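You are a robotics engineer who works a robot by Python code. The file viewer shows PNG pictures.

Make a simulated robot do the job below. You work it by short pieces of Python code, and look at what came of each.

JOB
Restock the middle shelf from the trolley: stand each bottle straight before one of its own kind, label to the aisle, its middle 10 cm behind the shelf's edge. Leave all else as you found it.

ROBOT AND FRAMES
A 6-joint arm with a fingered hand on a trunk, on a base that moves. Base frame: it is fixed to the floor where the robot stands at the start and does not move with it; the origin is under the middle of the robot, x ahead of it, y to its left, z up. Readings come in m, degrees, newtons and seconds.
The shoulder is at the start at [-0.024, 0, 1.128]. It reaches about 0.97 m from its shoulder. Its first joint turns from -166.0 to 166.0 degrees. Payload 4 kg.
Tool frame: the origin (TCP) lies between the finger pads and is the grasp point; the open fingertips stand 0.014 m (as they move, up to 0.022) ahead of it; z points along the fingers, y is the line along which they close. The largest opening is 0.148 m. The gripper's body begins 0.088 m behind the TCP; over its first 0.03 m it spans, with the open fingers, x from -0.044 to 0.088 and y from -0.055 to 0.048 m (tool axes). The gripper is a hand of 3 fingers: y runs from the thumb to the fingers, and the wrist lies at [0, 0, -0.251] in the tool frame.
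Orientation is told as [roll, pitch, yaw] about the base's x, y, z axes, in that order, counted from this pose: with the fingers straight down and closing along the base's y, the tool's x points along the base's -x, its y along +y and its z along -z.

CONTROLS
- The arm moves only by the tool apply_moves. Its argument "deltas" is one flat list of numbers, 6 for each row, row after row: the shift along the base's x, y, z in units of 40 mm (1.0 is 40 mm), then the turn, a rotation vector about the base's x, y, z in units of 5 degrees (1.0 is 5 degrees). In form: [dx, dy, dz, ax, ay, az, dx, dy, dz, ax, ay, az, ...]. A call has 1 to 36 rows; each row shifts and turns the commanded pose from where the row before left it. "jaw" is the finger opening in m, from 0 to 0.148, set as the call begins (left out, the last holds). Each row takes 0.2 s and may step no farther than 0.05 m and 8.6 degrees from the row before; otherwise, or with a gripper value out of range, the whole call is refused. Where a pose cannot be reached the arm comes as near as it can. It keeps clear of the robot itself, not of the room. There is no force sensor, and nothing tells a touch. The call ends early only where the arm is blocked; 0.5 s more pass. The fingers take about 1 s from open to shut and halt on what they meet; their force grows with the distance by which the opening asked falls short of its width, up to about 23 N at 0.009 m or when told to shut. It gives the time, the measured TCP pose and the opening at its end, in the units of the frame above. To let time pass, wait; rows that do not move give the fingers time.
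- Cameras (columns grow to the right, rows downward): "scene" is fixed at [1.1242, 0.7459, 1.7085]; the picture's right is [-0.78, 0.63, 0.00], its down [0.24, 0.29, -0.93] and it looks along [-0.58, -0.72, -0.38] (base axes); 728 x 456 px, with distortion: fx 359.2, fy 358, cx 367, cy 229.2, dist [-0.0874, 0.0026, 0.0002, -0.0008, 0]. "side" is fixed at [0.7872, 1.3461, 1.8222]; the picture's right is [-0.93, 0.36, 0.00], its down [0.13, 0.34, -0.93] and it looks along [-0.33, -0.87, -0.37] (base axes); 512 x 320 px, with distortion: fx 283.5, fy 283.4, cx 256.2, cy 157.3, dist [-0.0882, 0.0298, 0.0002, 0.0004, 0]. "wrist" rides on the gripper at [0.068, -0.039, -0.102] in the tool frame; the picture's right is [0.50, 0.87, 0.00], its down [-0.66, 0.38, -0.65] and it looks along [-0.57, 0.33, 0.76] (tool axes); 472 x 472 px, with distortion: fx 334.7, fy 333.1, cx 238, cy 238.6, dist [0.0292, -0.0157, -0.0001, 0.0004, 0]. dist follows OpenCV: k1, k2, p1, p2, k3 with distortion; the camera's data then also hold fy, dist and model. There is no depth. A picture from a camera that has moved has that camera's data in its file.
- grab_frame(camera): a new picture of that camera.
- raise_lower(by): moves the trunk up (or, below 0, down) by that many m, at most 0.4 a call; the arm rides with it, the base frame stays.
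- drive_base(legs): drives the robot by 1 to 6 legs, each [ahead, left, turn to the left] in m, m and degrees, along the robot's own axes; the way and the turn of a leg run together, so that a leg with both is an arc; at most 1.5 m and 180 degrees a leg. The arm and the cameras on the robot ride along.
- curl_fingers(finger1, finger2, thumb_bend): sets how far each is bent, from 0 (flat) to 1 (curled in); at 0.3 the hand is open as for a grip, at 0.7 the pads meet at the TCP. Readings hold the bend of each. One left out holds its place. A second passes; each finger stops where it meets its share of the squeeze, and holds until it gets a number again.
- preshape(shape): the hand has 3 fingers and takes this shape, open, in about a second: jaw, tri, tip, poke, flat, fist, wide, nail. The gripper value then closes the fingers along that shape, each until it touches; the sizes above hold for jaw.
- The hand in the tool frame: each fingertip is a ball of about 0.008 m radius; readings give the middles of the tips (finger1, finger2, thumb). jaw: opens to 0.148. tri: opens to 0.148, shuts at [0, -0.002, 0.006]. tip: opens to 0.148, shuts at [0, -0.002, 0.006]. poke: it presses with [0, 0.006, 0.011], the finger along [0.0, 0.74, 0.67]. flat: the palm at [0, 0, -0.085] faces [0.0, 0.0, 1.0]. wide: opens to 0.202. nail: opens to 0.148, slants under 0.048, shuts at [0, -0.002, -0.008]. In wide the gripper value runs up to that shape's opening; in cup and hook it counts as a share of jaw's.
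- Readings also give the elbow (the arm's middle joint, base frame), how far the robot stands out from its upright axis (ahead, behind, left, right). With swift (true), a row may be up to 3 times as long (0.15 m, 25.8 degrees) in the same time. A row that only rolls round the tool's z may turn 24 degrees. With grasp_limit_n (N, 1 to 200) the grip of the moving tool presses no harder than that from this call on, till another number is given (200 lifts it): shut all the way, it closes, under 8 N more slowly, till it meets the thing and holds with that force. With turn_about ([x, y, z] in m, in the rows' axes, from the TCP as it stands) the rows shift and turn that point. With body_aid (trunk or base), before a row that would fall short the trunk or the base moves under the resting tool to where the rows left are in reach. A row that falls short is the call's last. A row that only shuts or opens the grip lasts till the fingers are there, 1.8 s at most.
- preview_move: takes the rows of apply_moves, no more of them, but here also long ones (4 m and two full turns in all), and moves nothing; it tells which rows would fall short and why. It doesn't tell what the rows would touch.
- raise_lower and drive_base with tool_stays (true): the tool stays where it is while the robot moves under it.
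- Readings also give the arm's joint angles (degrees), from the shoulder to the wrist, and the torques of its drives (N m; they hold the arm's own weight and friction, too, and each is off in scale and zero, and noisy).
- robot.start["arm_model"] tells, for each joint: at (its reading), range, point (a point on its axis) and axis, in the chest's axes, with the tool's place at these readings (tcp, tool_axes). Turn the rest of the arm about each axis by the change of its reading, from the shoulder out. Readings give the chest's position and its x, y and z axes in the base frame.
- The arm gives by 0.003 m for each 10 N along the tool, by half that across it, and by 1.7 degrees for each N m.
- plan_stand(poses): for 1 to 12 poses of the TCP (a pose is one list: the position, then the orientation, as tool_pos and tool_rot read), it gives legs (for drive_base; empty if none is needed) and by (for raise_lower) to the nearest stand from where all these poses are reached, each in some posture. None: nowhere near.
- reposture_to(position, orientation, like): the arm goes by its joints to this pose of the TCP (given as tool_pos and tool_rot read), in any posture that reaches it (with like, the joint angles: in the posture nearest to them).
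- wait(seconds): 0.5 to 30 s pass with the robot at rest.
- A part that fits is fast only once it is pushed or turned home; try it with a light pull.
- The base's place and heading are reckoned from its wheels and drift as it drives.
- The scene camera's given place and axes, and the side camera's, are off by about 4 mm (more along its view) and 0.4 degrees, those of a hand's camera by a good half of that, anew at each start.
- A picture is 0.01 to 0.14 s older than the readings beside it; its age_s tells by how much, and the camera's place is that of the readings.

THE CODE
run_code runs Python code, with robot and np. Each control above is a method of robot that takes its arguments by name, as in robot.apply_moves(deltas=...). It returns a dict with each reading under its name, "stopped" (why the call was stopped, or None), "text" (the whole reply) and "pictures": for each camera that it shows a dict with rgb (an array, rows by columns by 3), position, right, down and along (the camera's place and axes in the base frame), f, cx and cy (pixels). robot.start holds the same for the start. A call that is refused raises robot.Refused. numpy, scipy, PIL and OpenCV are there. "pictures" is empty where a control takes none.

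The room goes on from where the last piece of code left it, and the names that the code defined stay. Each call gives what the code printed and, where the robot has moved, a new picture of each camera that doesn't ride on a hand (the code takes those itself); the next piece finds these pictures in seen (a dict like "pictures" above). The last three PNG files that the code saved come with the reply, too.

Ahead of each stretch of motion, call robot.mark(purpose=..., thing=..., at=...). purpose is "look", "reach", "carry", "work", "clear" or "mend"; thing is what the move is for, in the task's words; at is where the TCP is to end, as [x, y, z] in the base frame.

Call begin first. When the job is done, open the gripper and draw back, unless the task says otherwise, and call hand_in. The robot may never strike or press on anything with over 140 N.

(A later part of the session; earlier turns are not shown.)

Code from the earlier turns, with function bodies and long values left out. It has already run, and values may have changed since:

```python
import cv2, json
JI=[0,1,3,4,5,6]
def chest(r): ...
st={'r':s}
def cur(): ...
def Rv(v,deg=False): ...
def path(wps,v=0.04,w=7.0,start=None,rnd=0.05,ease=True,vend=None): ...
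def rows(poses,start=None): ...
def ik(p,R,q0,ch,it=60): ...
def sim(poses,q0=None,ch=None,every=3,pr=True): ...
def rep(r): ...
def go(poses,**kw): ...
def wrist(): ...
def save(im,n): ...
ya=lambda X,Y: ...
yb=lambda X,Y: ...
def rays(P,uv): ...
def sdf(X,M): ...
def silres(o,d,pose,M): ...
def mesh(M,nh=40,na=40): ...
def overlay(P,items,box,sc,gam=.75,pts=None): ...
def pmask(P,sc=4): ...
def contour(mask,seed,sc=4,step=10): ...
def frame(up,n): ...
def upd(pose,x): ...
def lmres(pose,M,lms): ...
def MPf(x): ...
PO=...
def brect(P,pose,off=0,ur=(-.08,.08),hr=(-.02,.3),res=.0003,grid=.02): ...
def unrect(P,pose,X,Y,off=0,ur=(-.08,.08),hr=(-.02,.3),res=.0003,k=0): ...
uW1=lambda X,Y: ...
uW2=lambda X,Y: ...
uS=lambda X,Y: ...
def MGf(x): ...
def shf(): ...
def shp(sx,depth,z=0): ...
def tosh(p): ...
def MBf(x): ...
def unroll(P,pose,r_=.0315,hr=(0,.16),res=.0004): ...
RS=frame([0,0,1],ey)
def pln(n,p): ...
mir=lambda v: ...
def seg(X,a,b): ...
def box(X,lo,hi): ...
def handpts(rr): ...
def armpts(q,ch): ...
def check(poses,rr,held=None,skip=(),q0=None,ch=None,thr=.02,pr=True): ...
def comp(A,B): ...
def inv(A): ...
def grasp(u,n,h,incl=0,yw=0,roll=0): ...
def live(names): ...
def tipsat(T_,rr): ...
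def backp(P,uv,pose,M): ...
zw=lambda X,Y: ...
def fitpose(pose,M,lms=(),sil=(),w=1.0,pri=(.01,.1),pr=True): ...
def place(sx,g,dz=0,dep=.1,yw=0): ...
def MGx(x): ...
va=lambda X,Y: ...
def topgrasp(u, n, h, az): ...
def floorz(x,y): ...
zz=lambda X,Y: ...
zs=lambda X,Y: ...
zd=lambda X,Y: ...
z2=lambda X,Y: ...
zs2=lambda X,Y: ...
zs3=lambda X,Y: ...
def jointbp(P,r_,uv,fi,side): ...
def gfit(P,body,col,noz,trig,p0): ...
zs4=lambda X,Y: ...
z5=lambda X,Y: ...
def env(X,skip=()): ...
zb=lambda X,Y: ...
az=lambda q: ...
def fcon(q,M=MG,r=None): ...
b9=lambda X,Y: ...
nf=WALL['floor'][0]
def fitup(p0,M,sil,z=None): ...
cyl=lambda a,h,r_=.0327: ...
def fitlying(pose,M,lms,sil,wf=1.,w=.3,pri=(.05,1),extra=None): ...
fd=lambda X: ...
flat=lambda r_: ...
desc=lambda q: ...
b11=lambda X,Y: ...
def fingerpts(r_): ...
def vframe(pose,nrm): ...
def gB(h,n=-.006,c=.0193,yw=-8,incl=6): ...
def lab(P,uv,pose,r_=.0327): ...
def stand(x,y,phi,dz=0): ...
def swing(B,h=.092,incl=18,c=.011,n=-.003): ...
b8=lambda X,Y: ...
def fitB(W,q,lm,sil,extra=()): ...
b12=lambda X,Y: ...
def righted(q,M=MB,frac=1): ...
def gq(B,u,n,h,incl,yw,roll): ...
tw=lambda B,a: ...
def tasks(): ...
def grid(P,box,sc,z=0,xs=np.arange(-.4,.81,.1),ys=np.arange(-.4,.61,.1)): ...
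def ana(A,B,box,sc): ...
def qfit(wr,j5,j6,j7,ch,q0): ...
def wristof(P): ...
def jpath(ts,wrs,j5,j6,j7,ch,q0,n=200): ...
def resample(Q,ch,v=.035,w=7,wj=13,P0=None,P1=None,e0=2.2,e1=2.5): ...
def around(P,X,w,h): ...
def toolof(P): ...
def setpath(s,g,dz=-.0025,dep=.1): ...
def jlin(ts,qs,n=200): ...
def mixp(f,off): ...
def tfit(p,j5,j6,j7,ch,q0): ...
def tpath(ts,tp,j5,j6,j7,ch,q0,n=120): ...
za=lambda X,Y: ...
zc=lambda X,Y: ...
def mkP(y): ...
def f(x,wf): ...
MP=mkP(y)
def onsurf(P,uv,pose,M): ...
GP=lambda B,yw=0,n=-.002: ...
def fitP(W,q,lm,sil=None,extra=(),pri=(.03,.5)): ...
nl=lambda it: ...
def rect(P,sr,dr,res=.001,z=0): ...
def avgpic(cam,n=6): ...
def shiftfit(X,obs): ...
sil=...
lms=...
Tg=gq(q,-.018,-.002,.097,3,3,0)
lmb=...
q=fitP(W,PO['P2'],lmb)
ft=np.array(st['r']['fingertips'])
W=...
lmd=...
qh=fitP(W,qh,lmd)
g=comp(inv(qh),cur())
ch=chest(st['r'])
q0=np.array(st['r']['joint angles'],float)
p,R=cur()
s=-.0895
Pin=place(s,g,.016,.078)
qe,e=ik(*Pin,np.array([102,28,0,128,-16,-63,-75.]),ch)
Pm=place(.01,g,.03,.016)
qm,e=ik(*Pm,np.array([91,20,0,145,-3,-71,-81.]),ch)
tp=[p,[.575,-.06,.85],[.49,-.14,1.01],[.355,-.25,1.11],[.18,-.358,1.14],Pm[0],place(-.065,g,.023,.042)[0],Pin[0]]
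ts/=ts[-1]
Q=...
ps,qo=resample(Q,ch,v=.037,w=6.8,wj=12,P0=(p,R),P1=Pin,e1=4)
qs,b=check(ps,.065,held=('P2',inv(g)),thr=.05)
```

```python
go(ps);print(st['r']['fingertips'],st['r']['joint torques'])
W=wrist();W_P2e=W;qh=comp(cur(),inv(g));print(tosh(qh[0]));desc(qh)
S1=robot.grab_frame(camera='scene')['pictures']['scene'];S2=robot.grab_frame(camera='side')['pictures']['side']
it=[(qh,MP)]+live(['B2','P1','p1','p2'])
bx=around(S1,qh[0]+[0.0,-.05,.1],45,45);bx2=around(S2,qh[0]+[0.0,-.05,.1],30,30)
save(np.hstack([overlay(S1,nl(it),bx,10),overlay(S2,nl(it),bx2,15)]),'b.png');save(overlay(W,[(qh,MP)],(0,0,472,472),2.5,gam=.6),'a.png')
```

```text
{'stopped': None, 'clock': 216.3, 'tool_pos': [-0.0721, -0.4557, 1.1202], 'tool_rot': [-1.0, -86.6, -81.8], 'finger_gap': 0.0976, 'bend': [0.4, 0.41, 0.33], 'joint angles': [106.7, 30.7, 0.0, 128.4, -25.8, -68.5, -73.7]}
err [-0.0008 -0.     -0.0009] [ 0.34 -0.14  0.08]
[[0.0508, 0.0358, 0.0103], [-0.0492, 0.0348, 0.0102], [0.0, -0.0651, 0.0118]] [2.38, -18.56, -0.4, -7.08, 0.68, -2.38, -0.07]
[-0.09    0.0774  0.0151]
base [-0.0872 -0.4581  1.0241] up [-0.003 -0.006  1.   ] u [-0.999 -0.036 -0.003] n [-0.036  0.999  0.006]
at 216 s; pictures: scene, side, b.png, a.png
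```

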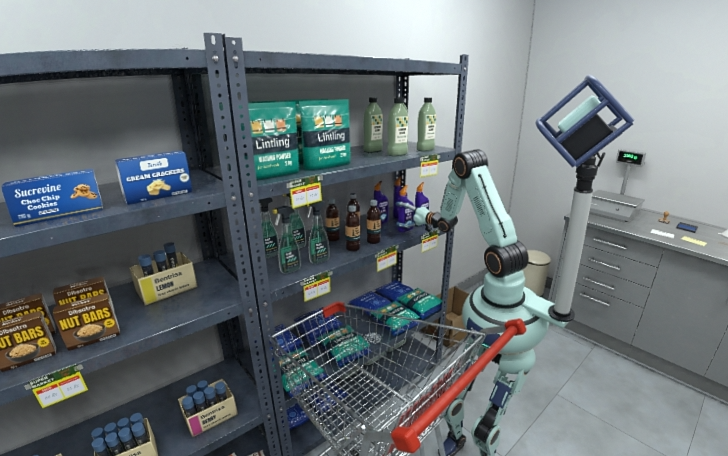

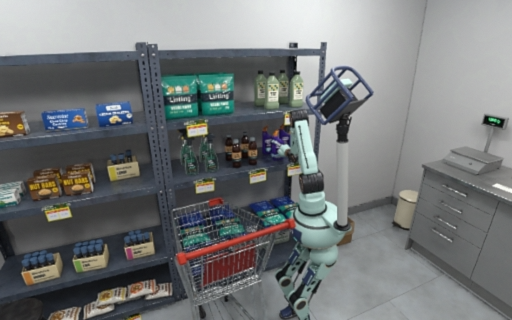

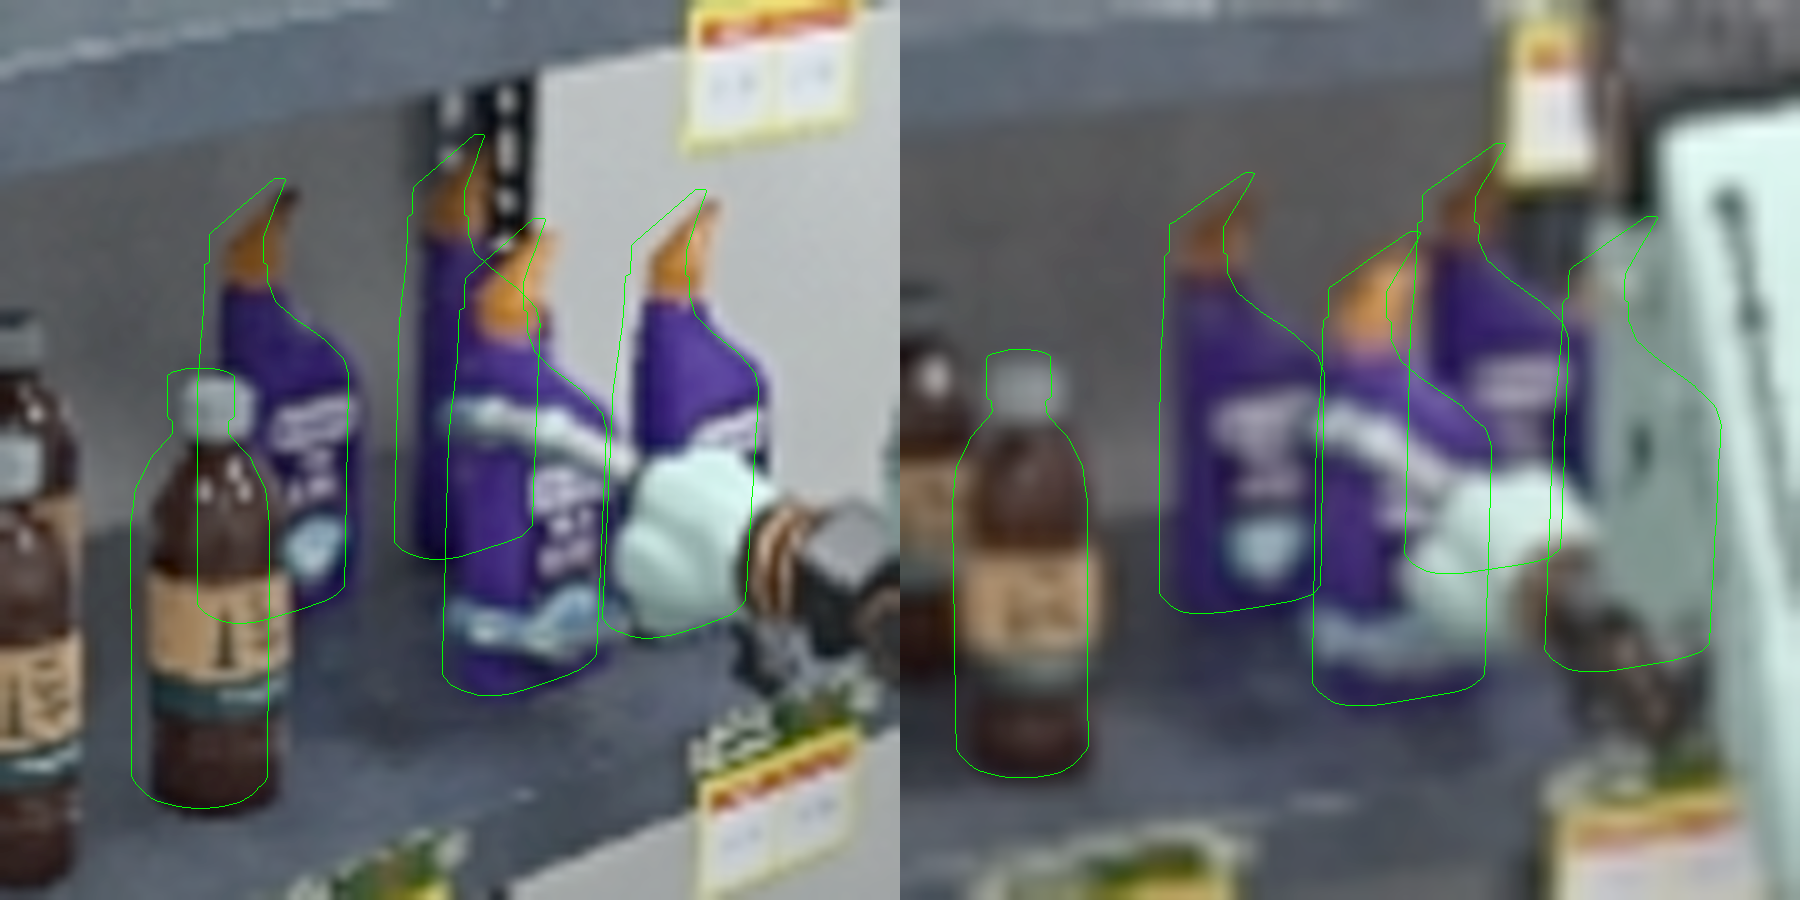

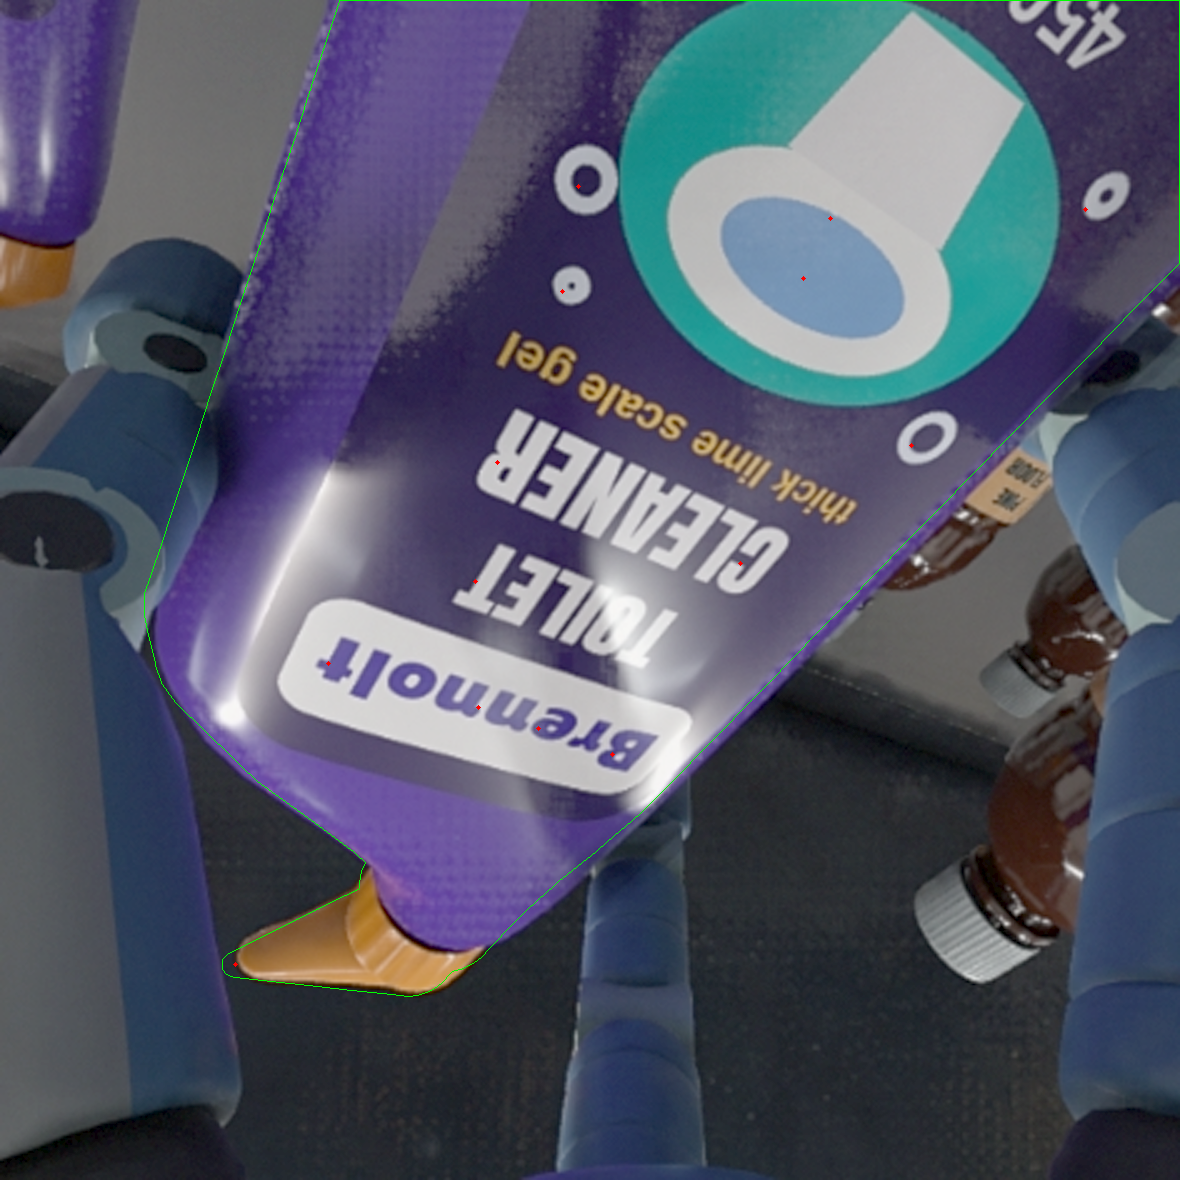

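```python
lmf=dict(B=(628,748),t=(337,659),e=(552,723),R=(506,455),C=(754,559),bub1=(586,179),bub2=(572,286),bub3=(1106,195),bub4=(927,437),bowl=(813,267),tip=(242,956))
qh=fitP(W_P2e,qh,lmf);g=comp(inv(qh),cur());print(g[0],g[1].round(3))
ps=path([place(-.0895,g,.007,.101),place(-.0895,g,-.003,.103)],v=.02,rnd=.008,vend=6)
qs,b=check(ps,.065,held=('P2',inv(g)),thr=.03)
go(ps);print(st['r']['fingertips'],st['r']['joint torques'])
W=wrist();qh=comp(cur(),inv(g));print(tosh(qh[0]));desc(qh)
save(overlay(W,[(qh,MP)],(0,0,472,472),2.5,gam=.6),'a.png')
```

```text
shift [-0.  0. -0.] turn [ 0.  0. -0.] rms 0.26
base [-0.0876 -0.4568  1.0223] up [ 0.004 -0.017  1.   ] u [-1.    -0.024  0.004] n [-0.024  1.     0.017]
[-0.0152 -0.0023  0.0979] [[ 0.003 -0.995 -0.101]
 [-0.042 -0.101  0.994]
 [-0.999  0.001 -0.042]]
5 rows; ik err 0.0000 max dq [0. 1. 2. 0. 0. 0.] end q [106.  35. 124. -25. -70. -74.] min [106.  31. 124. -26. -70. -74.] max [106.  35. 127. -25. -69. -73.]
  held-shelf -3mm@4; cam-shelf 11mm@4; cam-tag 21mm@4; f0-shelf 28mm@4
{'stopped': None, 'clock': 217.5, 'tool_pos': [-0.0705, -0.4817, 1.1062], 'tool_rot': [-5.7, -87.6, -76.7], 'finger_gap': 0.0975, 'bend': [0.4, 0.41, 0.33], 'joint angles': [105.4, 35.3, 0.0, 123.7, -24.7, -69.4, -74.3]}
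err [ 0.0003 -0.0009  0.0023] [-0.07  0.29 -0.21]
[[0.0508, 0.0358, 0.0103], [-0.0492, 0.0348, 0.0102], [0.0, -0.0651, 0.0118]] [2.16, -16.69, -0.51, -4.89, 0.28, -0.94, 0.04]
[-0.0898  0.104  -0.0006]
base [-0.0861 -0.4846  1.0084] up [0.005 0.001 1.   ] u [-0.999 -0.031  0.005] n [-0.031  1.    -0.001]
at 217 s; pictures: scene, side, a.png
```

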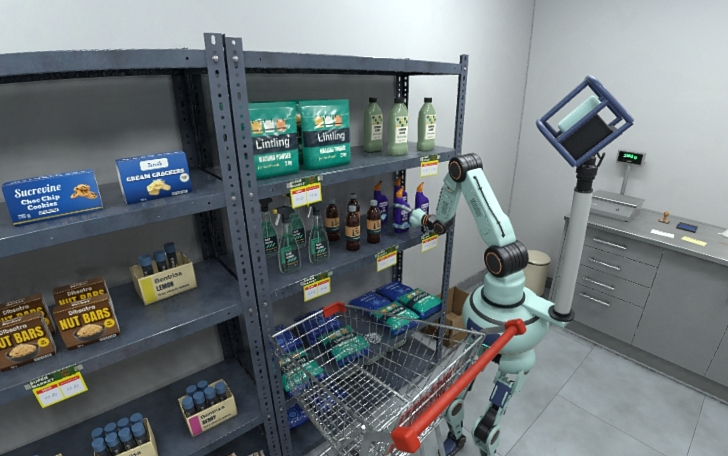

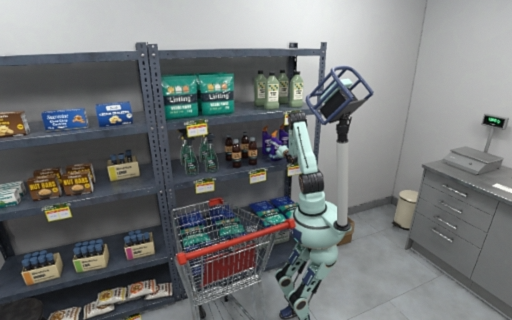

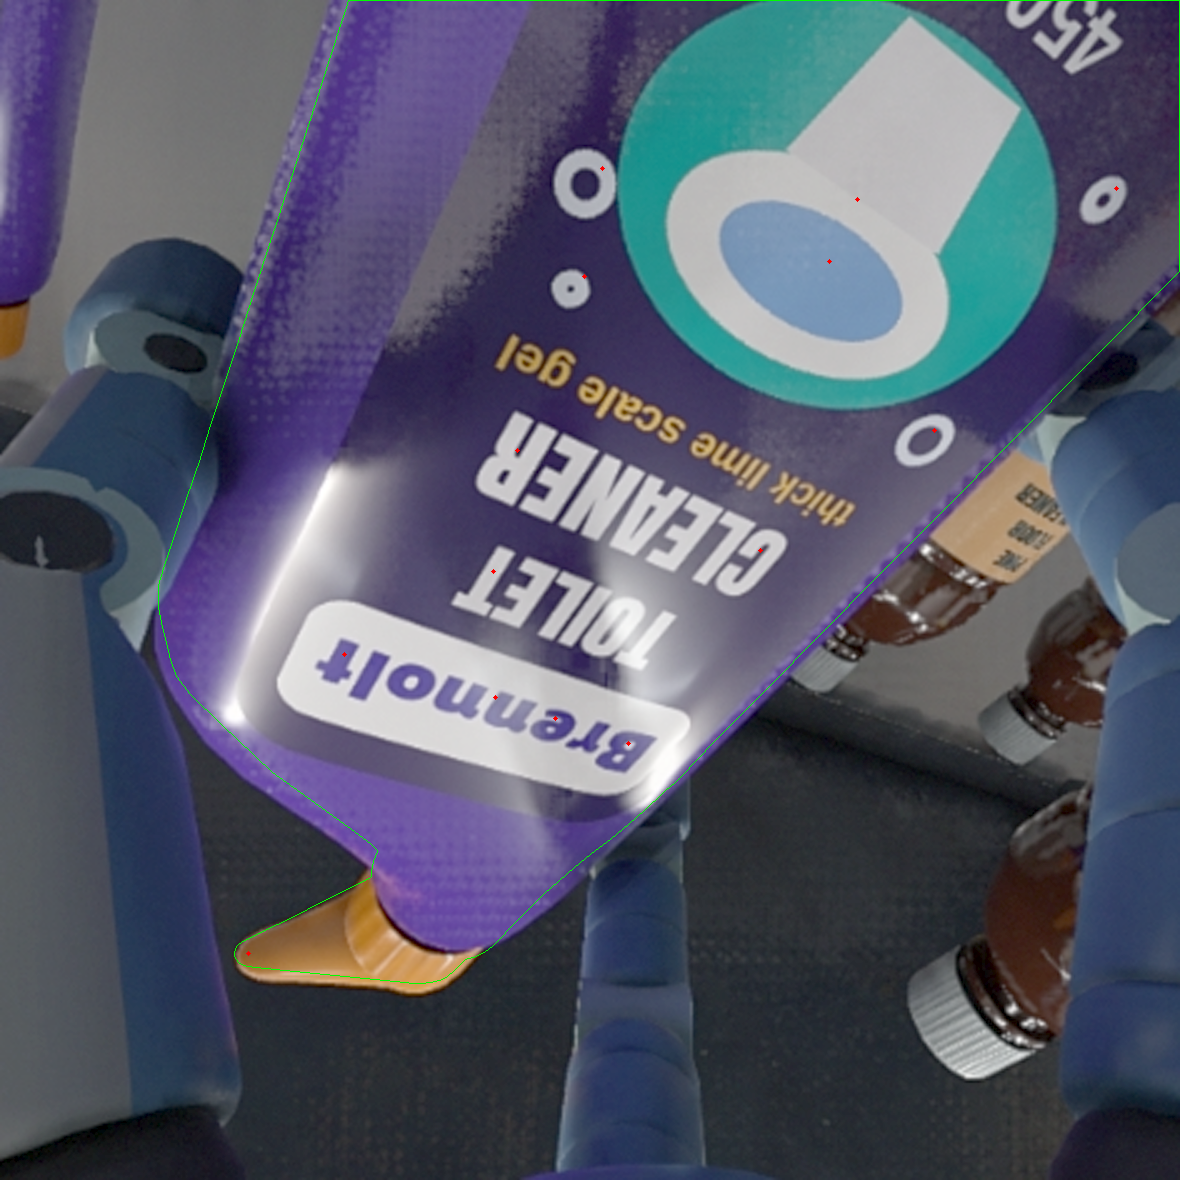

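```python
p,R=cur();PO['P2']=(shp(-.0898,.104),RS)
p1_=p+R[:,1]*.005+[0,0,.003];Pr=(p1_-R[:,2]*.065+[0,0,.012],Rv([5,0,0],True)@R)
Pf=(np.array([-.075,-.285,1.125]),Rv([42,0,0],True)@R);print(Pf[1][:,2])
ps=[(p,R)]*2+[(p1_,R)]+path([Pr,Pf],start=(p1_,R),v=.03,rnd=.03)
qs,b=check(ps[2:],.082,thr=.04);_=sim(ps,every=2)
t=robot.preview_move(deltas=rows(ps))['text'];print(t)
assert 'every row is in reach' in t and min(v[0] for v in b.values())>.004
robot.mark(purpose='clear',thing='purple toilet cleaner bottle',at=Pf[0].round(3).tolist())
go(ps,jaw=.148)
W=wrist();W_fin=W
it=live(['P1','P2','B1','B2','b1','b2','p1','p2'])
save(overlay(W,nl(it),(0,0,472,472),2.5,gam=.7,pts=[shp(s_,0) for s_ in np.arange(-.35,.3,.01)]),'a.png')
```

```text
[ 0.1321 -0.7081 -0.6937]
10 rows; ik err 0.0001 max dq [ 2.  6.  4. 17.  9. 17.] end q [ 117.   -1.  137. -100.  -32.   -4.] min [ 105.   -1.  124. -100.  -69.  -74.] max [117.  34. 139. -24. -32.  -4.]
  f2-P2 7mm@0; f0-P2 8mm@0; f1-P2 9mm@0; cam-shelf 17mm@0; f0-shelf 20mm@0; cam-tag 28mm@0; f2-P1 35mm@1
0 [-0.07  -0.482  1.106] [105.  35. 124. -25. -69. -74.] dq 0 err 0.0000 elb [-0.02 -0.08  1.42] wr [-0.1  -0.23  1.12]
2 [-0.066 -0.481  1.109] [105.  34. 124. -24. -69. -74.] dq 1 err 0.0000 elb [-0.02 -0.08  1.42] wr [-0.1  -0.23  1.12]
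4 [-0.071 -0.442  1.118] [107.  29. 131. -28. -67. -73.] dq 4 err 0.0000 elb [-0.02 -0.04  1.44] wr [-0.1  -0.2   1.14]
6 [-0.074 -0.387  1.124] [112.  17. 137. -38. -55. -65.] dq 9 err 0.0000 elb [-0.    0.02  1.48] wr [-0.11 -0.15  1.19]
8 [-0.075 -0.339  1.125] [115.   7. 139. -59. -38. -45.] dq 12 err 0.0000 elb [0.02 0.08 1.5 ] wr [-0.11 -0.12  1.25]
10 [-0.075 -0.295  1.125] [117.  -0. 137. -92. -32. -12.] dq 16 err 0.0000 elb [0.04 0.13 1.5 ] wr [-0.11 -0.11  1.29]
11 [-0.075 -0.285  1.125] [ 117.   -1.  137. -100.  -32.   -4.] dq 8 err 0.0000 elb [0.04 0.13 1.5 ] wr [-0.11 -0.11  1.3 ]
every row is in reach
fingertips at the last pose, as now bent (base frame): [[-0.04, -0.253, 1.082], [-0.039, -0.323, 1.154], [-0.139, -0.299, 1.109]]
{'stopped': None, 'clock': 220.5, 'tool_pos': [-0.0771, -0.2833, 1.1228], 'tool_rot': [7.1, -45.8, -89.5], 'finger_gap': 0.1479, 'bend': [0.3, 0.3, 0.3], 'joint angles': [117.3, -1.2, 0.0, 137.3, -98.7, -31.8, -6.1]}
err [-0.0021  0.0017 -0.0022] [-0.14 -0.05 -0.24]
at 220 s; pictures: scene, side, a.png
```

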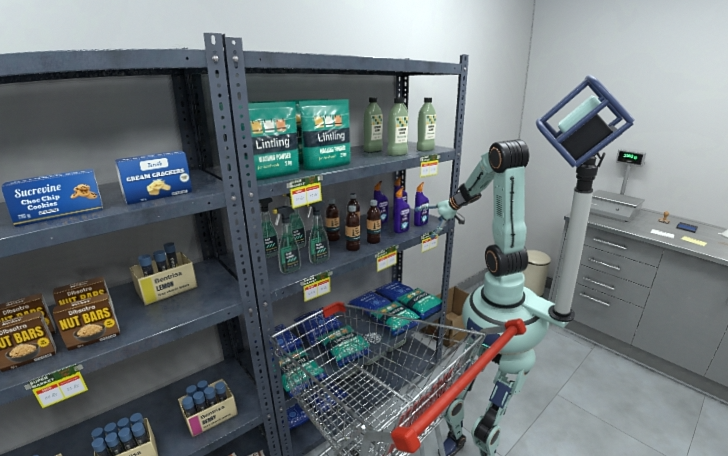

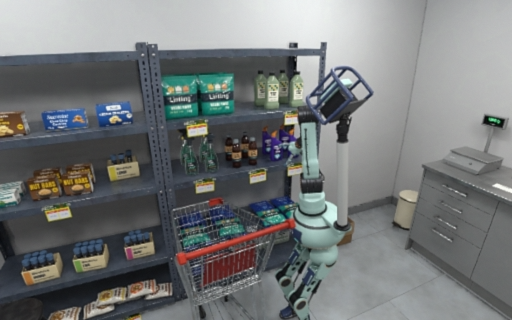

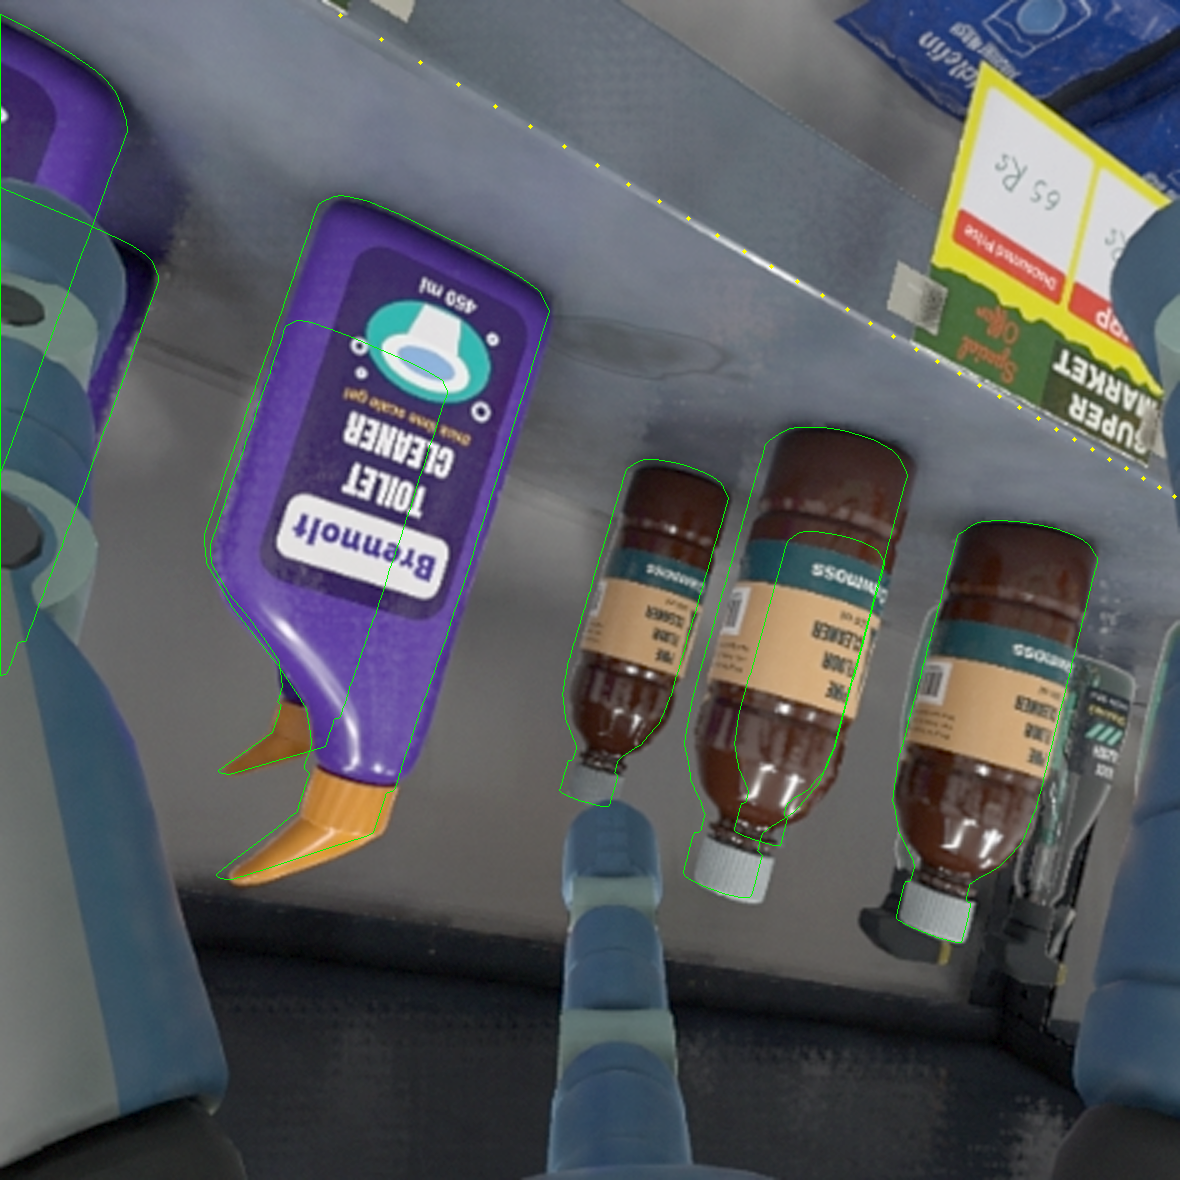

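```python
A1=avgpic('scene');A2=avgpic('side');I1=robot.start['pictures']['scene']['rgb'];I2=robot.start['pictures']['side']['rgb']
up=lambda im,b,s_:((cv2.resize(im[b[1]:b[3],b[0]:b[2]],None,fx=s_,fy=s_,interpolation=cv2.INTER_CUBIC)/255.)**.75*255).astype(np.uint8)
save(np.vstack([up(I1,(240,165,470,290),7),up(A1['rgb'],(240,165,470,290),7)]),'a.png')
save(np.hstack([up(I1,(230,80,520,456),3),up(A1['rgb'],(230,80,520,456),3)]),'b.png')
d=lambda a,b:np.clip(np.abs(cv2.GaussianBlur(a.astype(float),(0,0),.8)-cv2.GaussianBlur(b.astype(float),(0,0),.8)*a.mean()/b.mean()).max(-1)*4,0,255).astype(np.uint8)
D1=cv2.resize(d(I1,A1['rgb']),None,fx=1.5,fy=1.5);D2=cv2.resize(d(I2,A2['rgb']),(1092,682))
save(np.vstack([D1,D2]),'c.png')
for k in('G1','G2','B1','B2','P2','P1'):print(k,tosh(PO[k][0]).round(3))
```

```text
G1 [0.554 0.1   0.   ]
G2 [0.415 0.096 0.   ]
B1 [0.233 0.098 0.   ]
B2 [0.106 0.102 0.   ]
P2 [-0.09   0.104  0.   ]
P1 [-0.239  0.104  0.   ]
at 220 s; pictures: a.png, b.png, c.png
```

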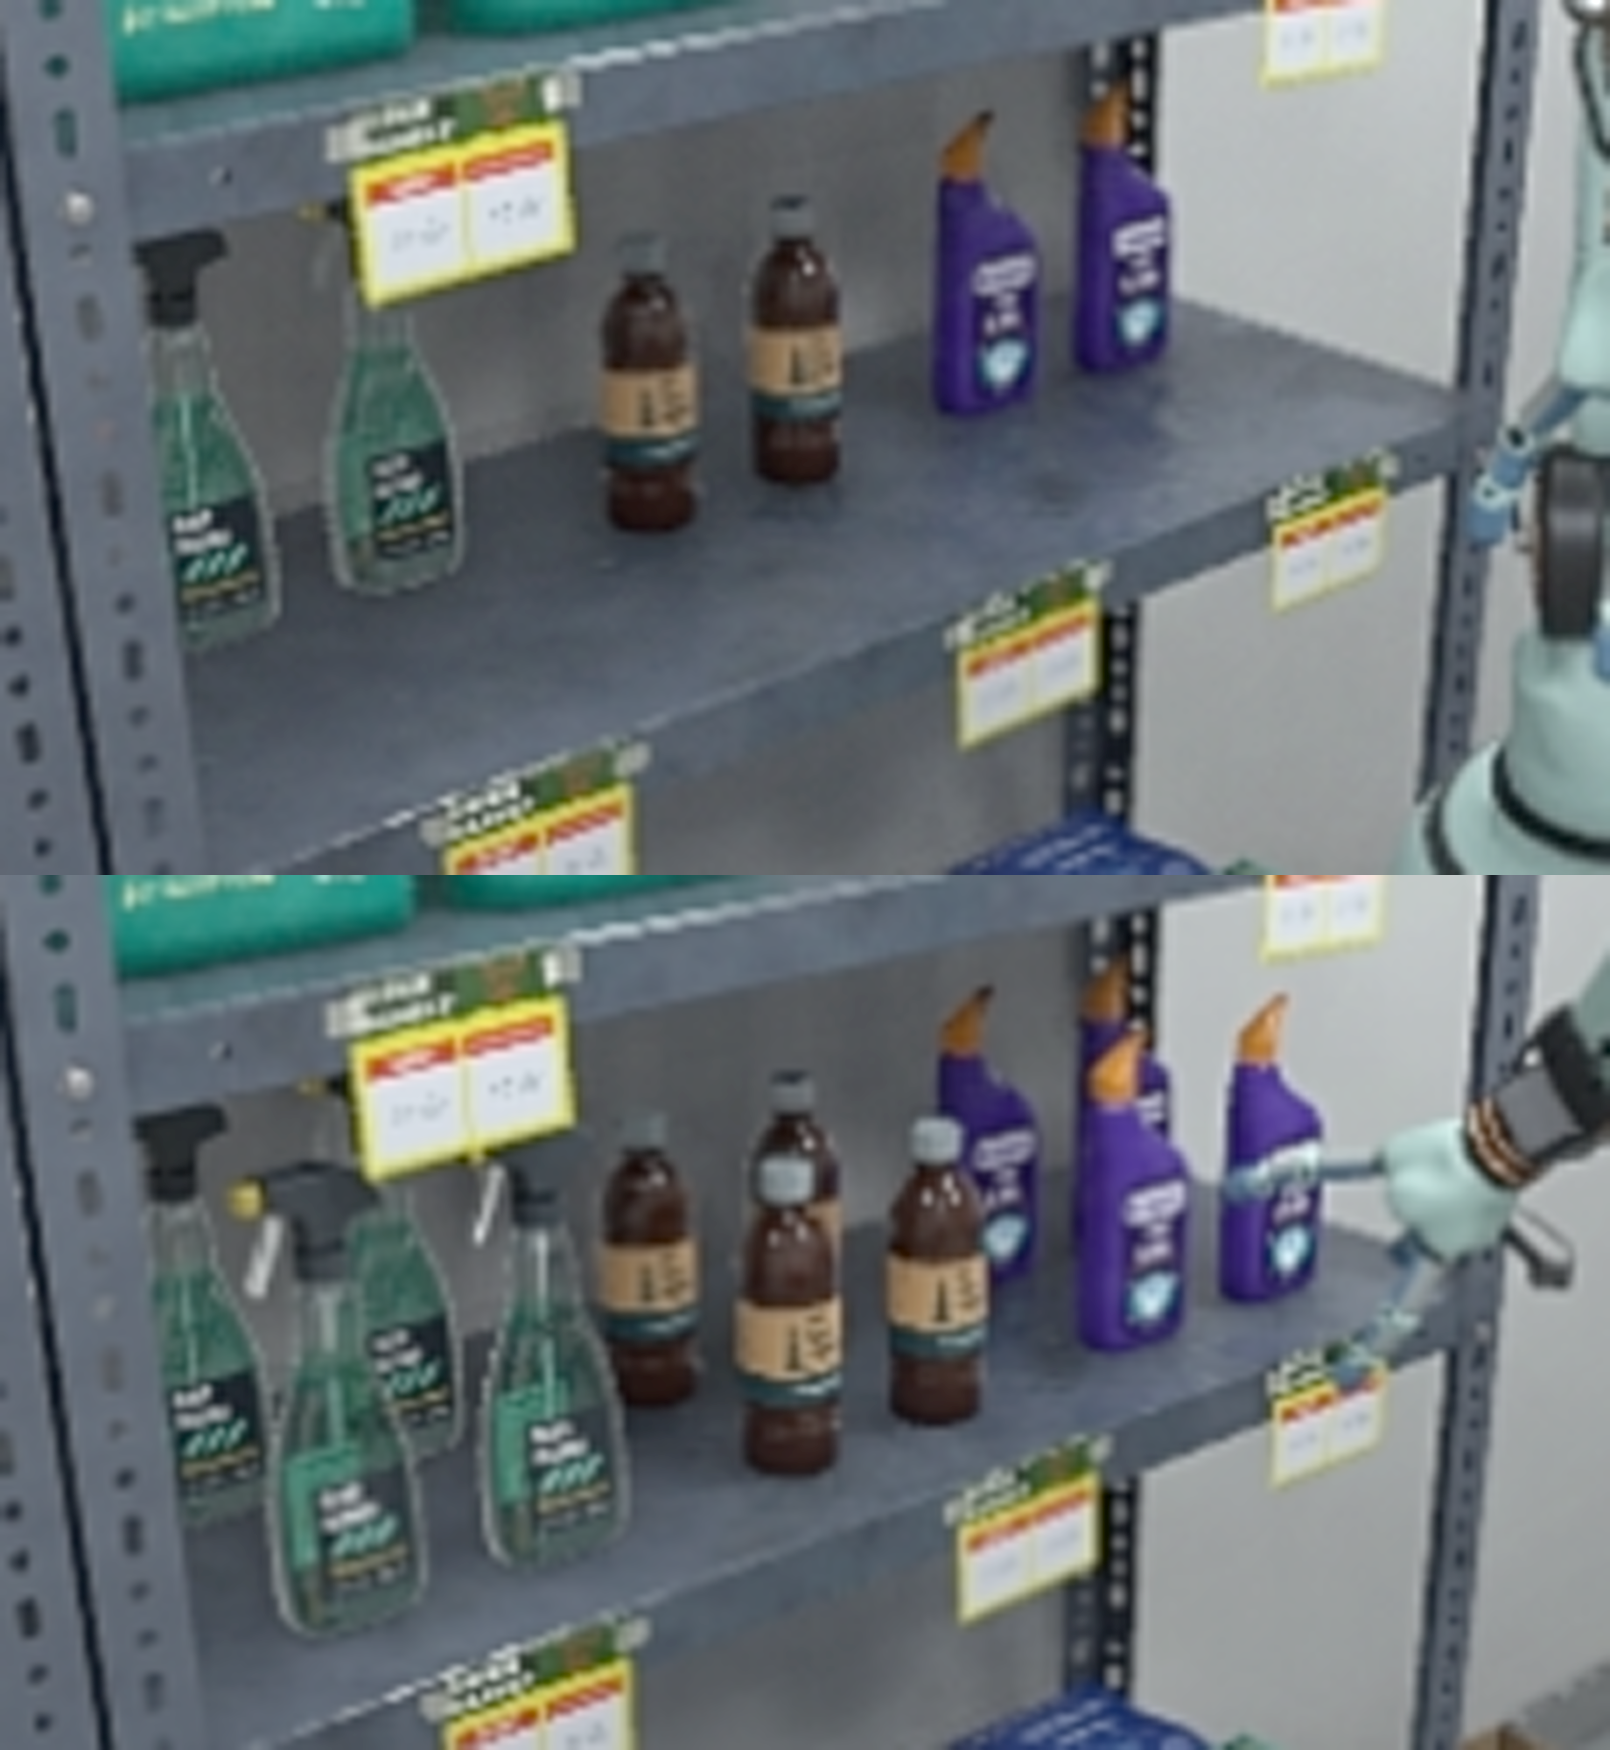

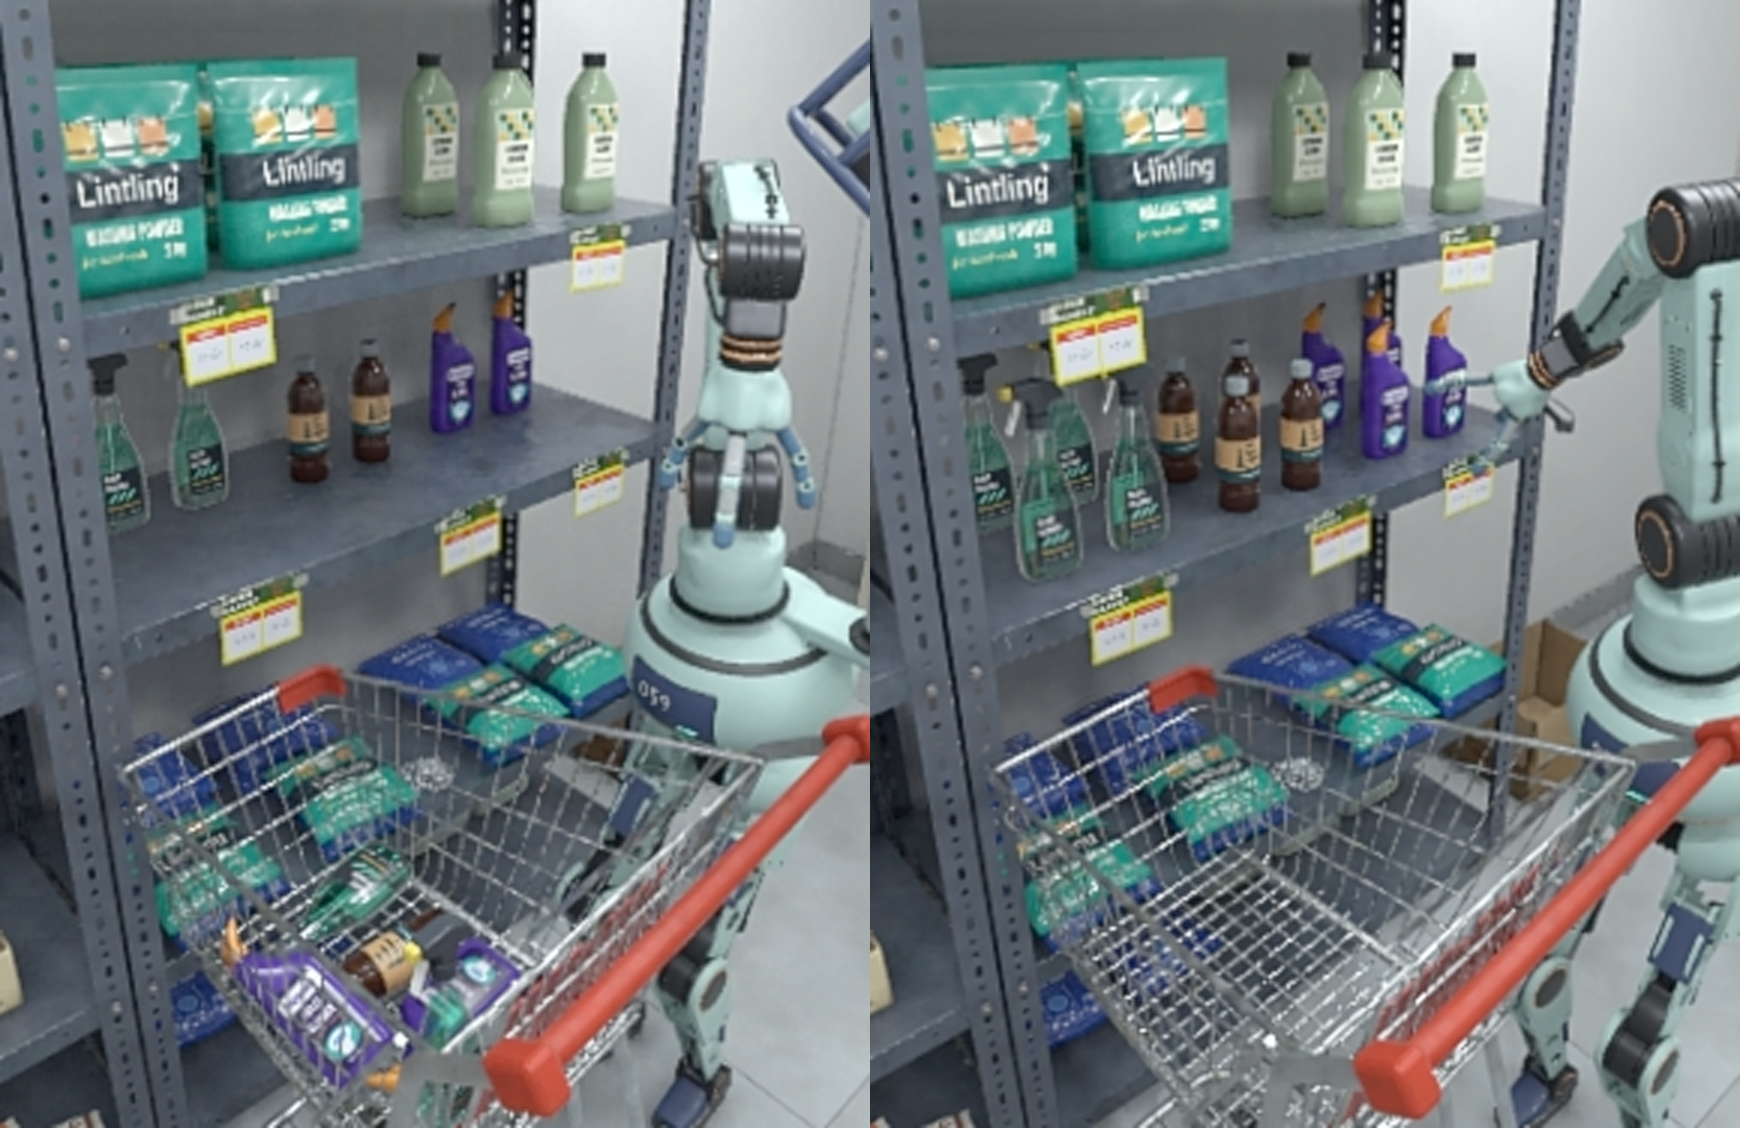

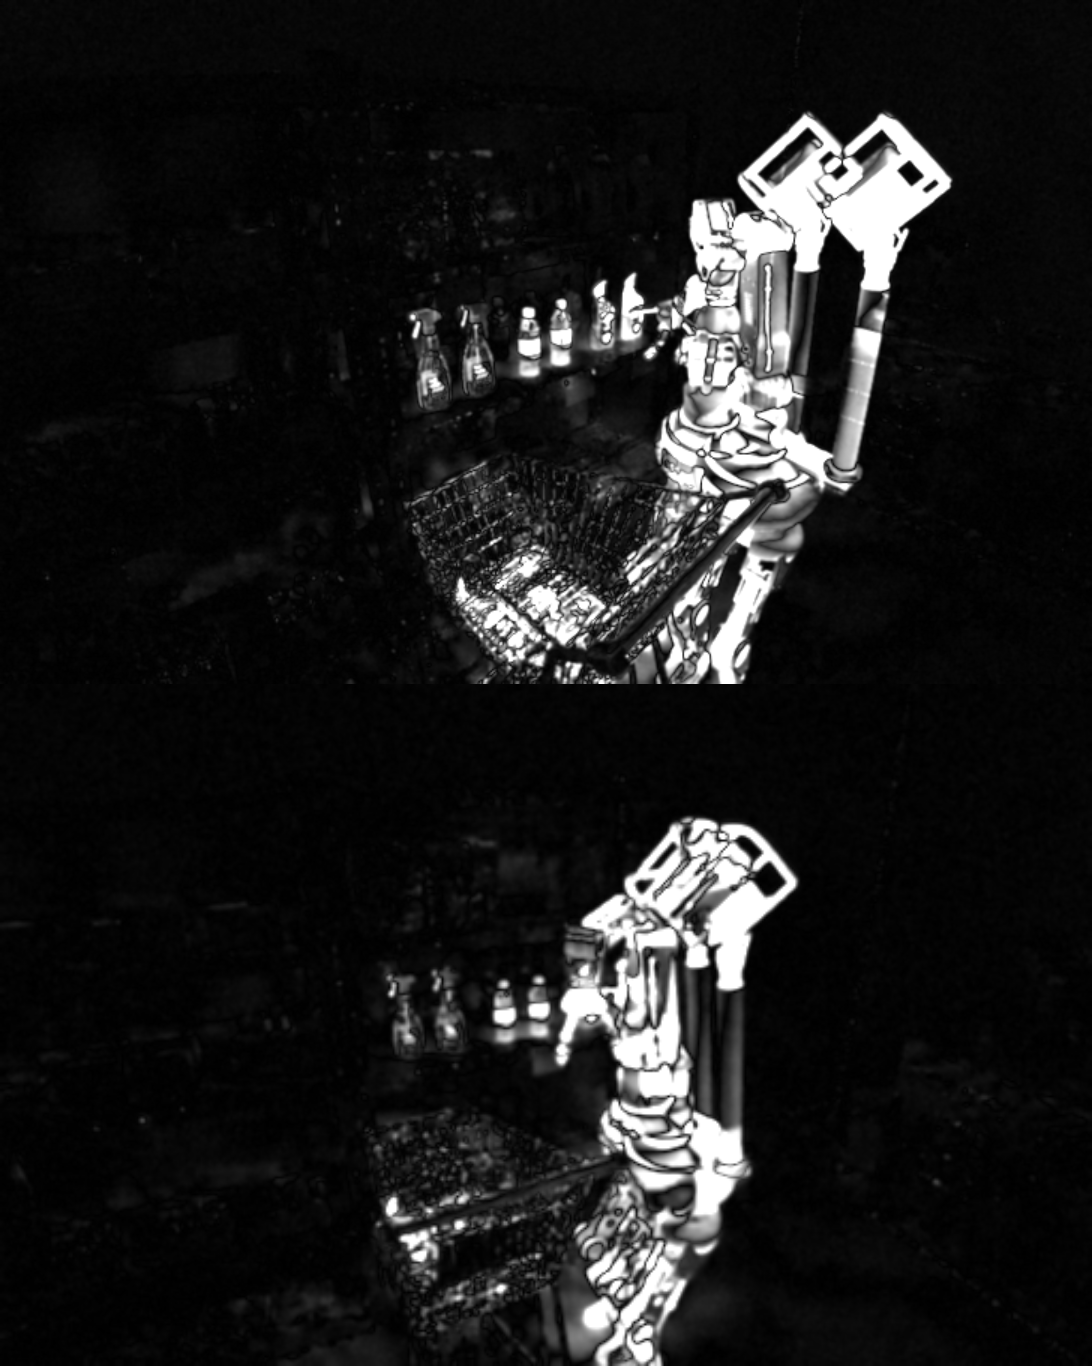

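Request:
hand_in()

```text
Handed in.
```

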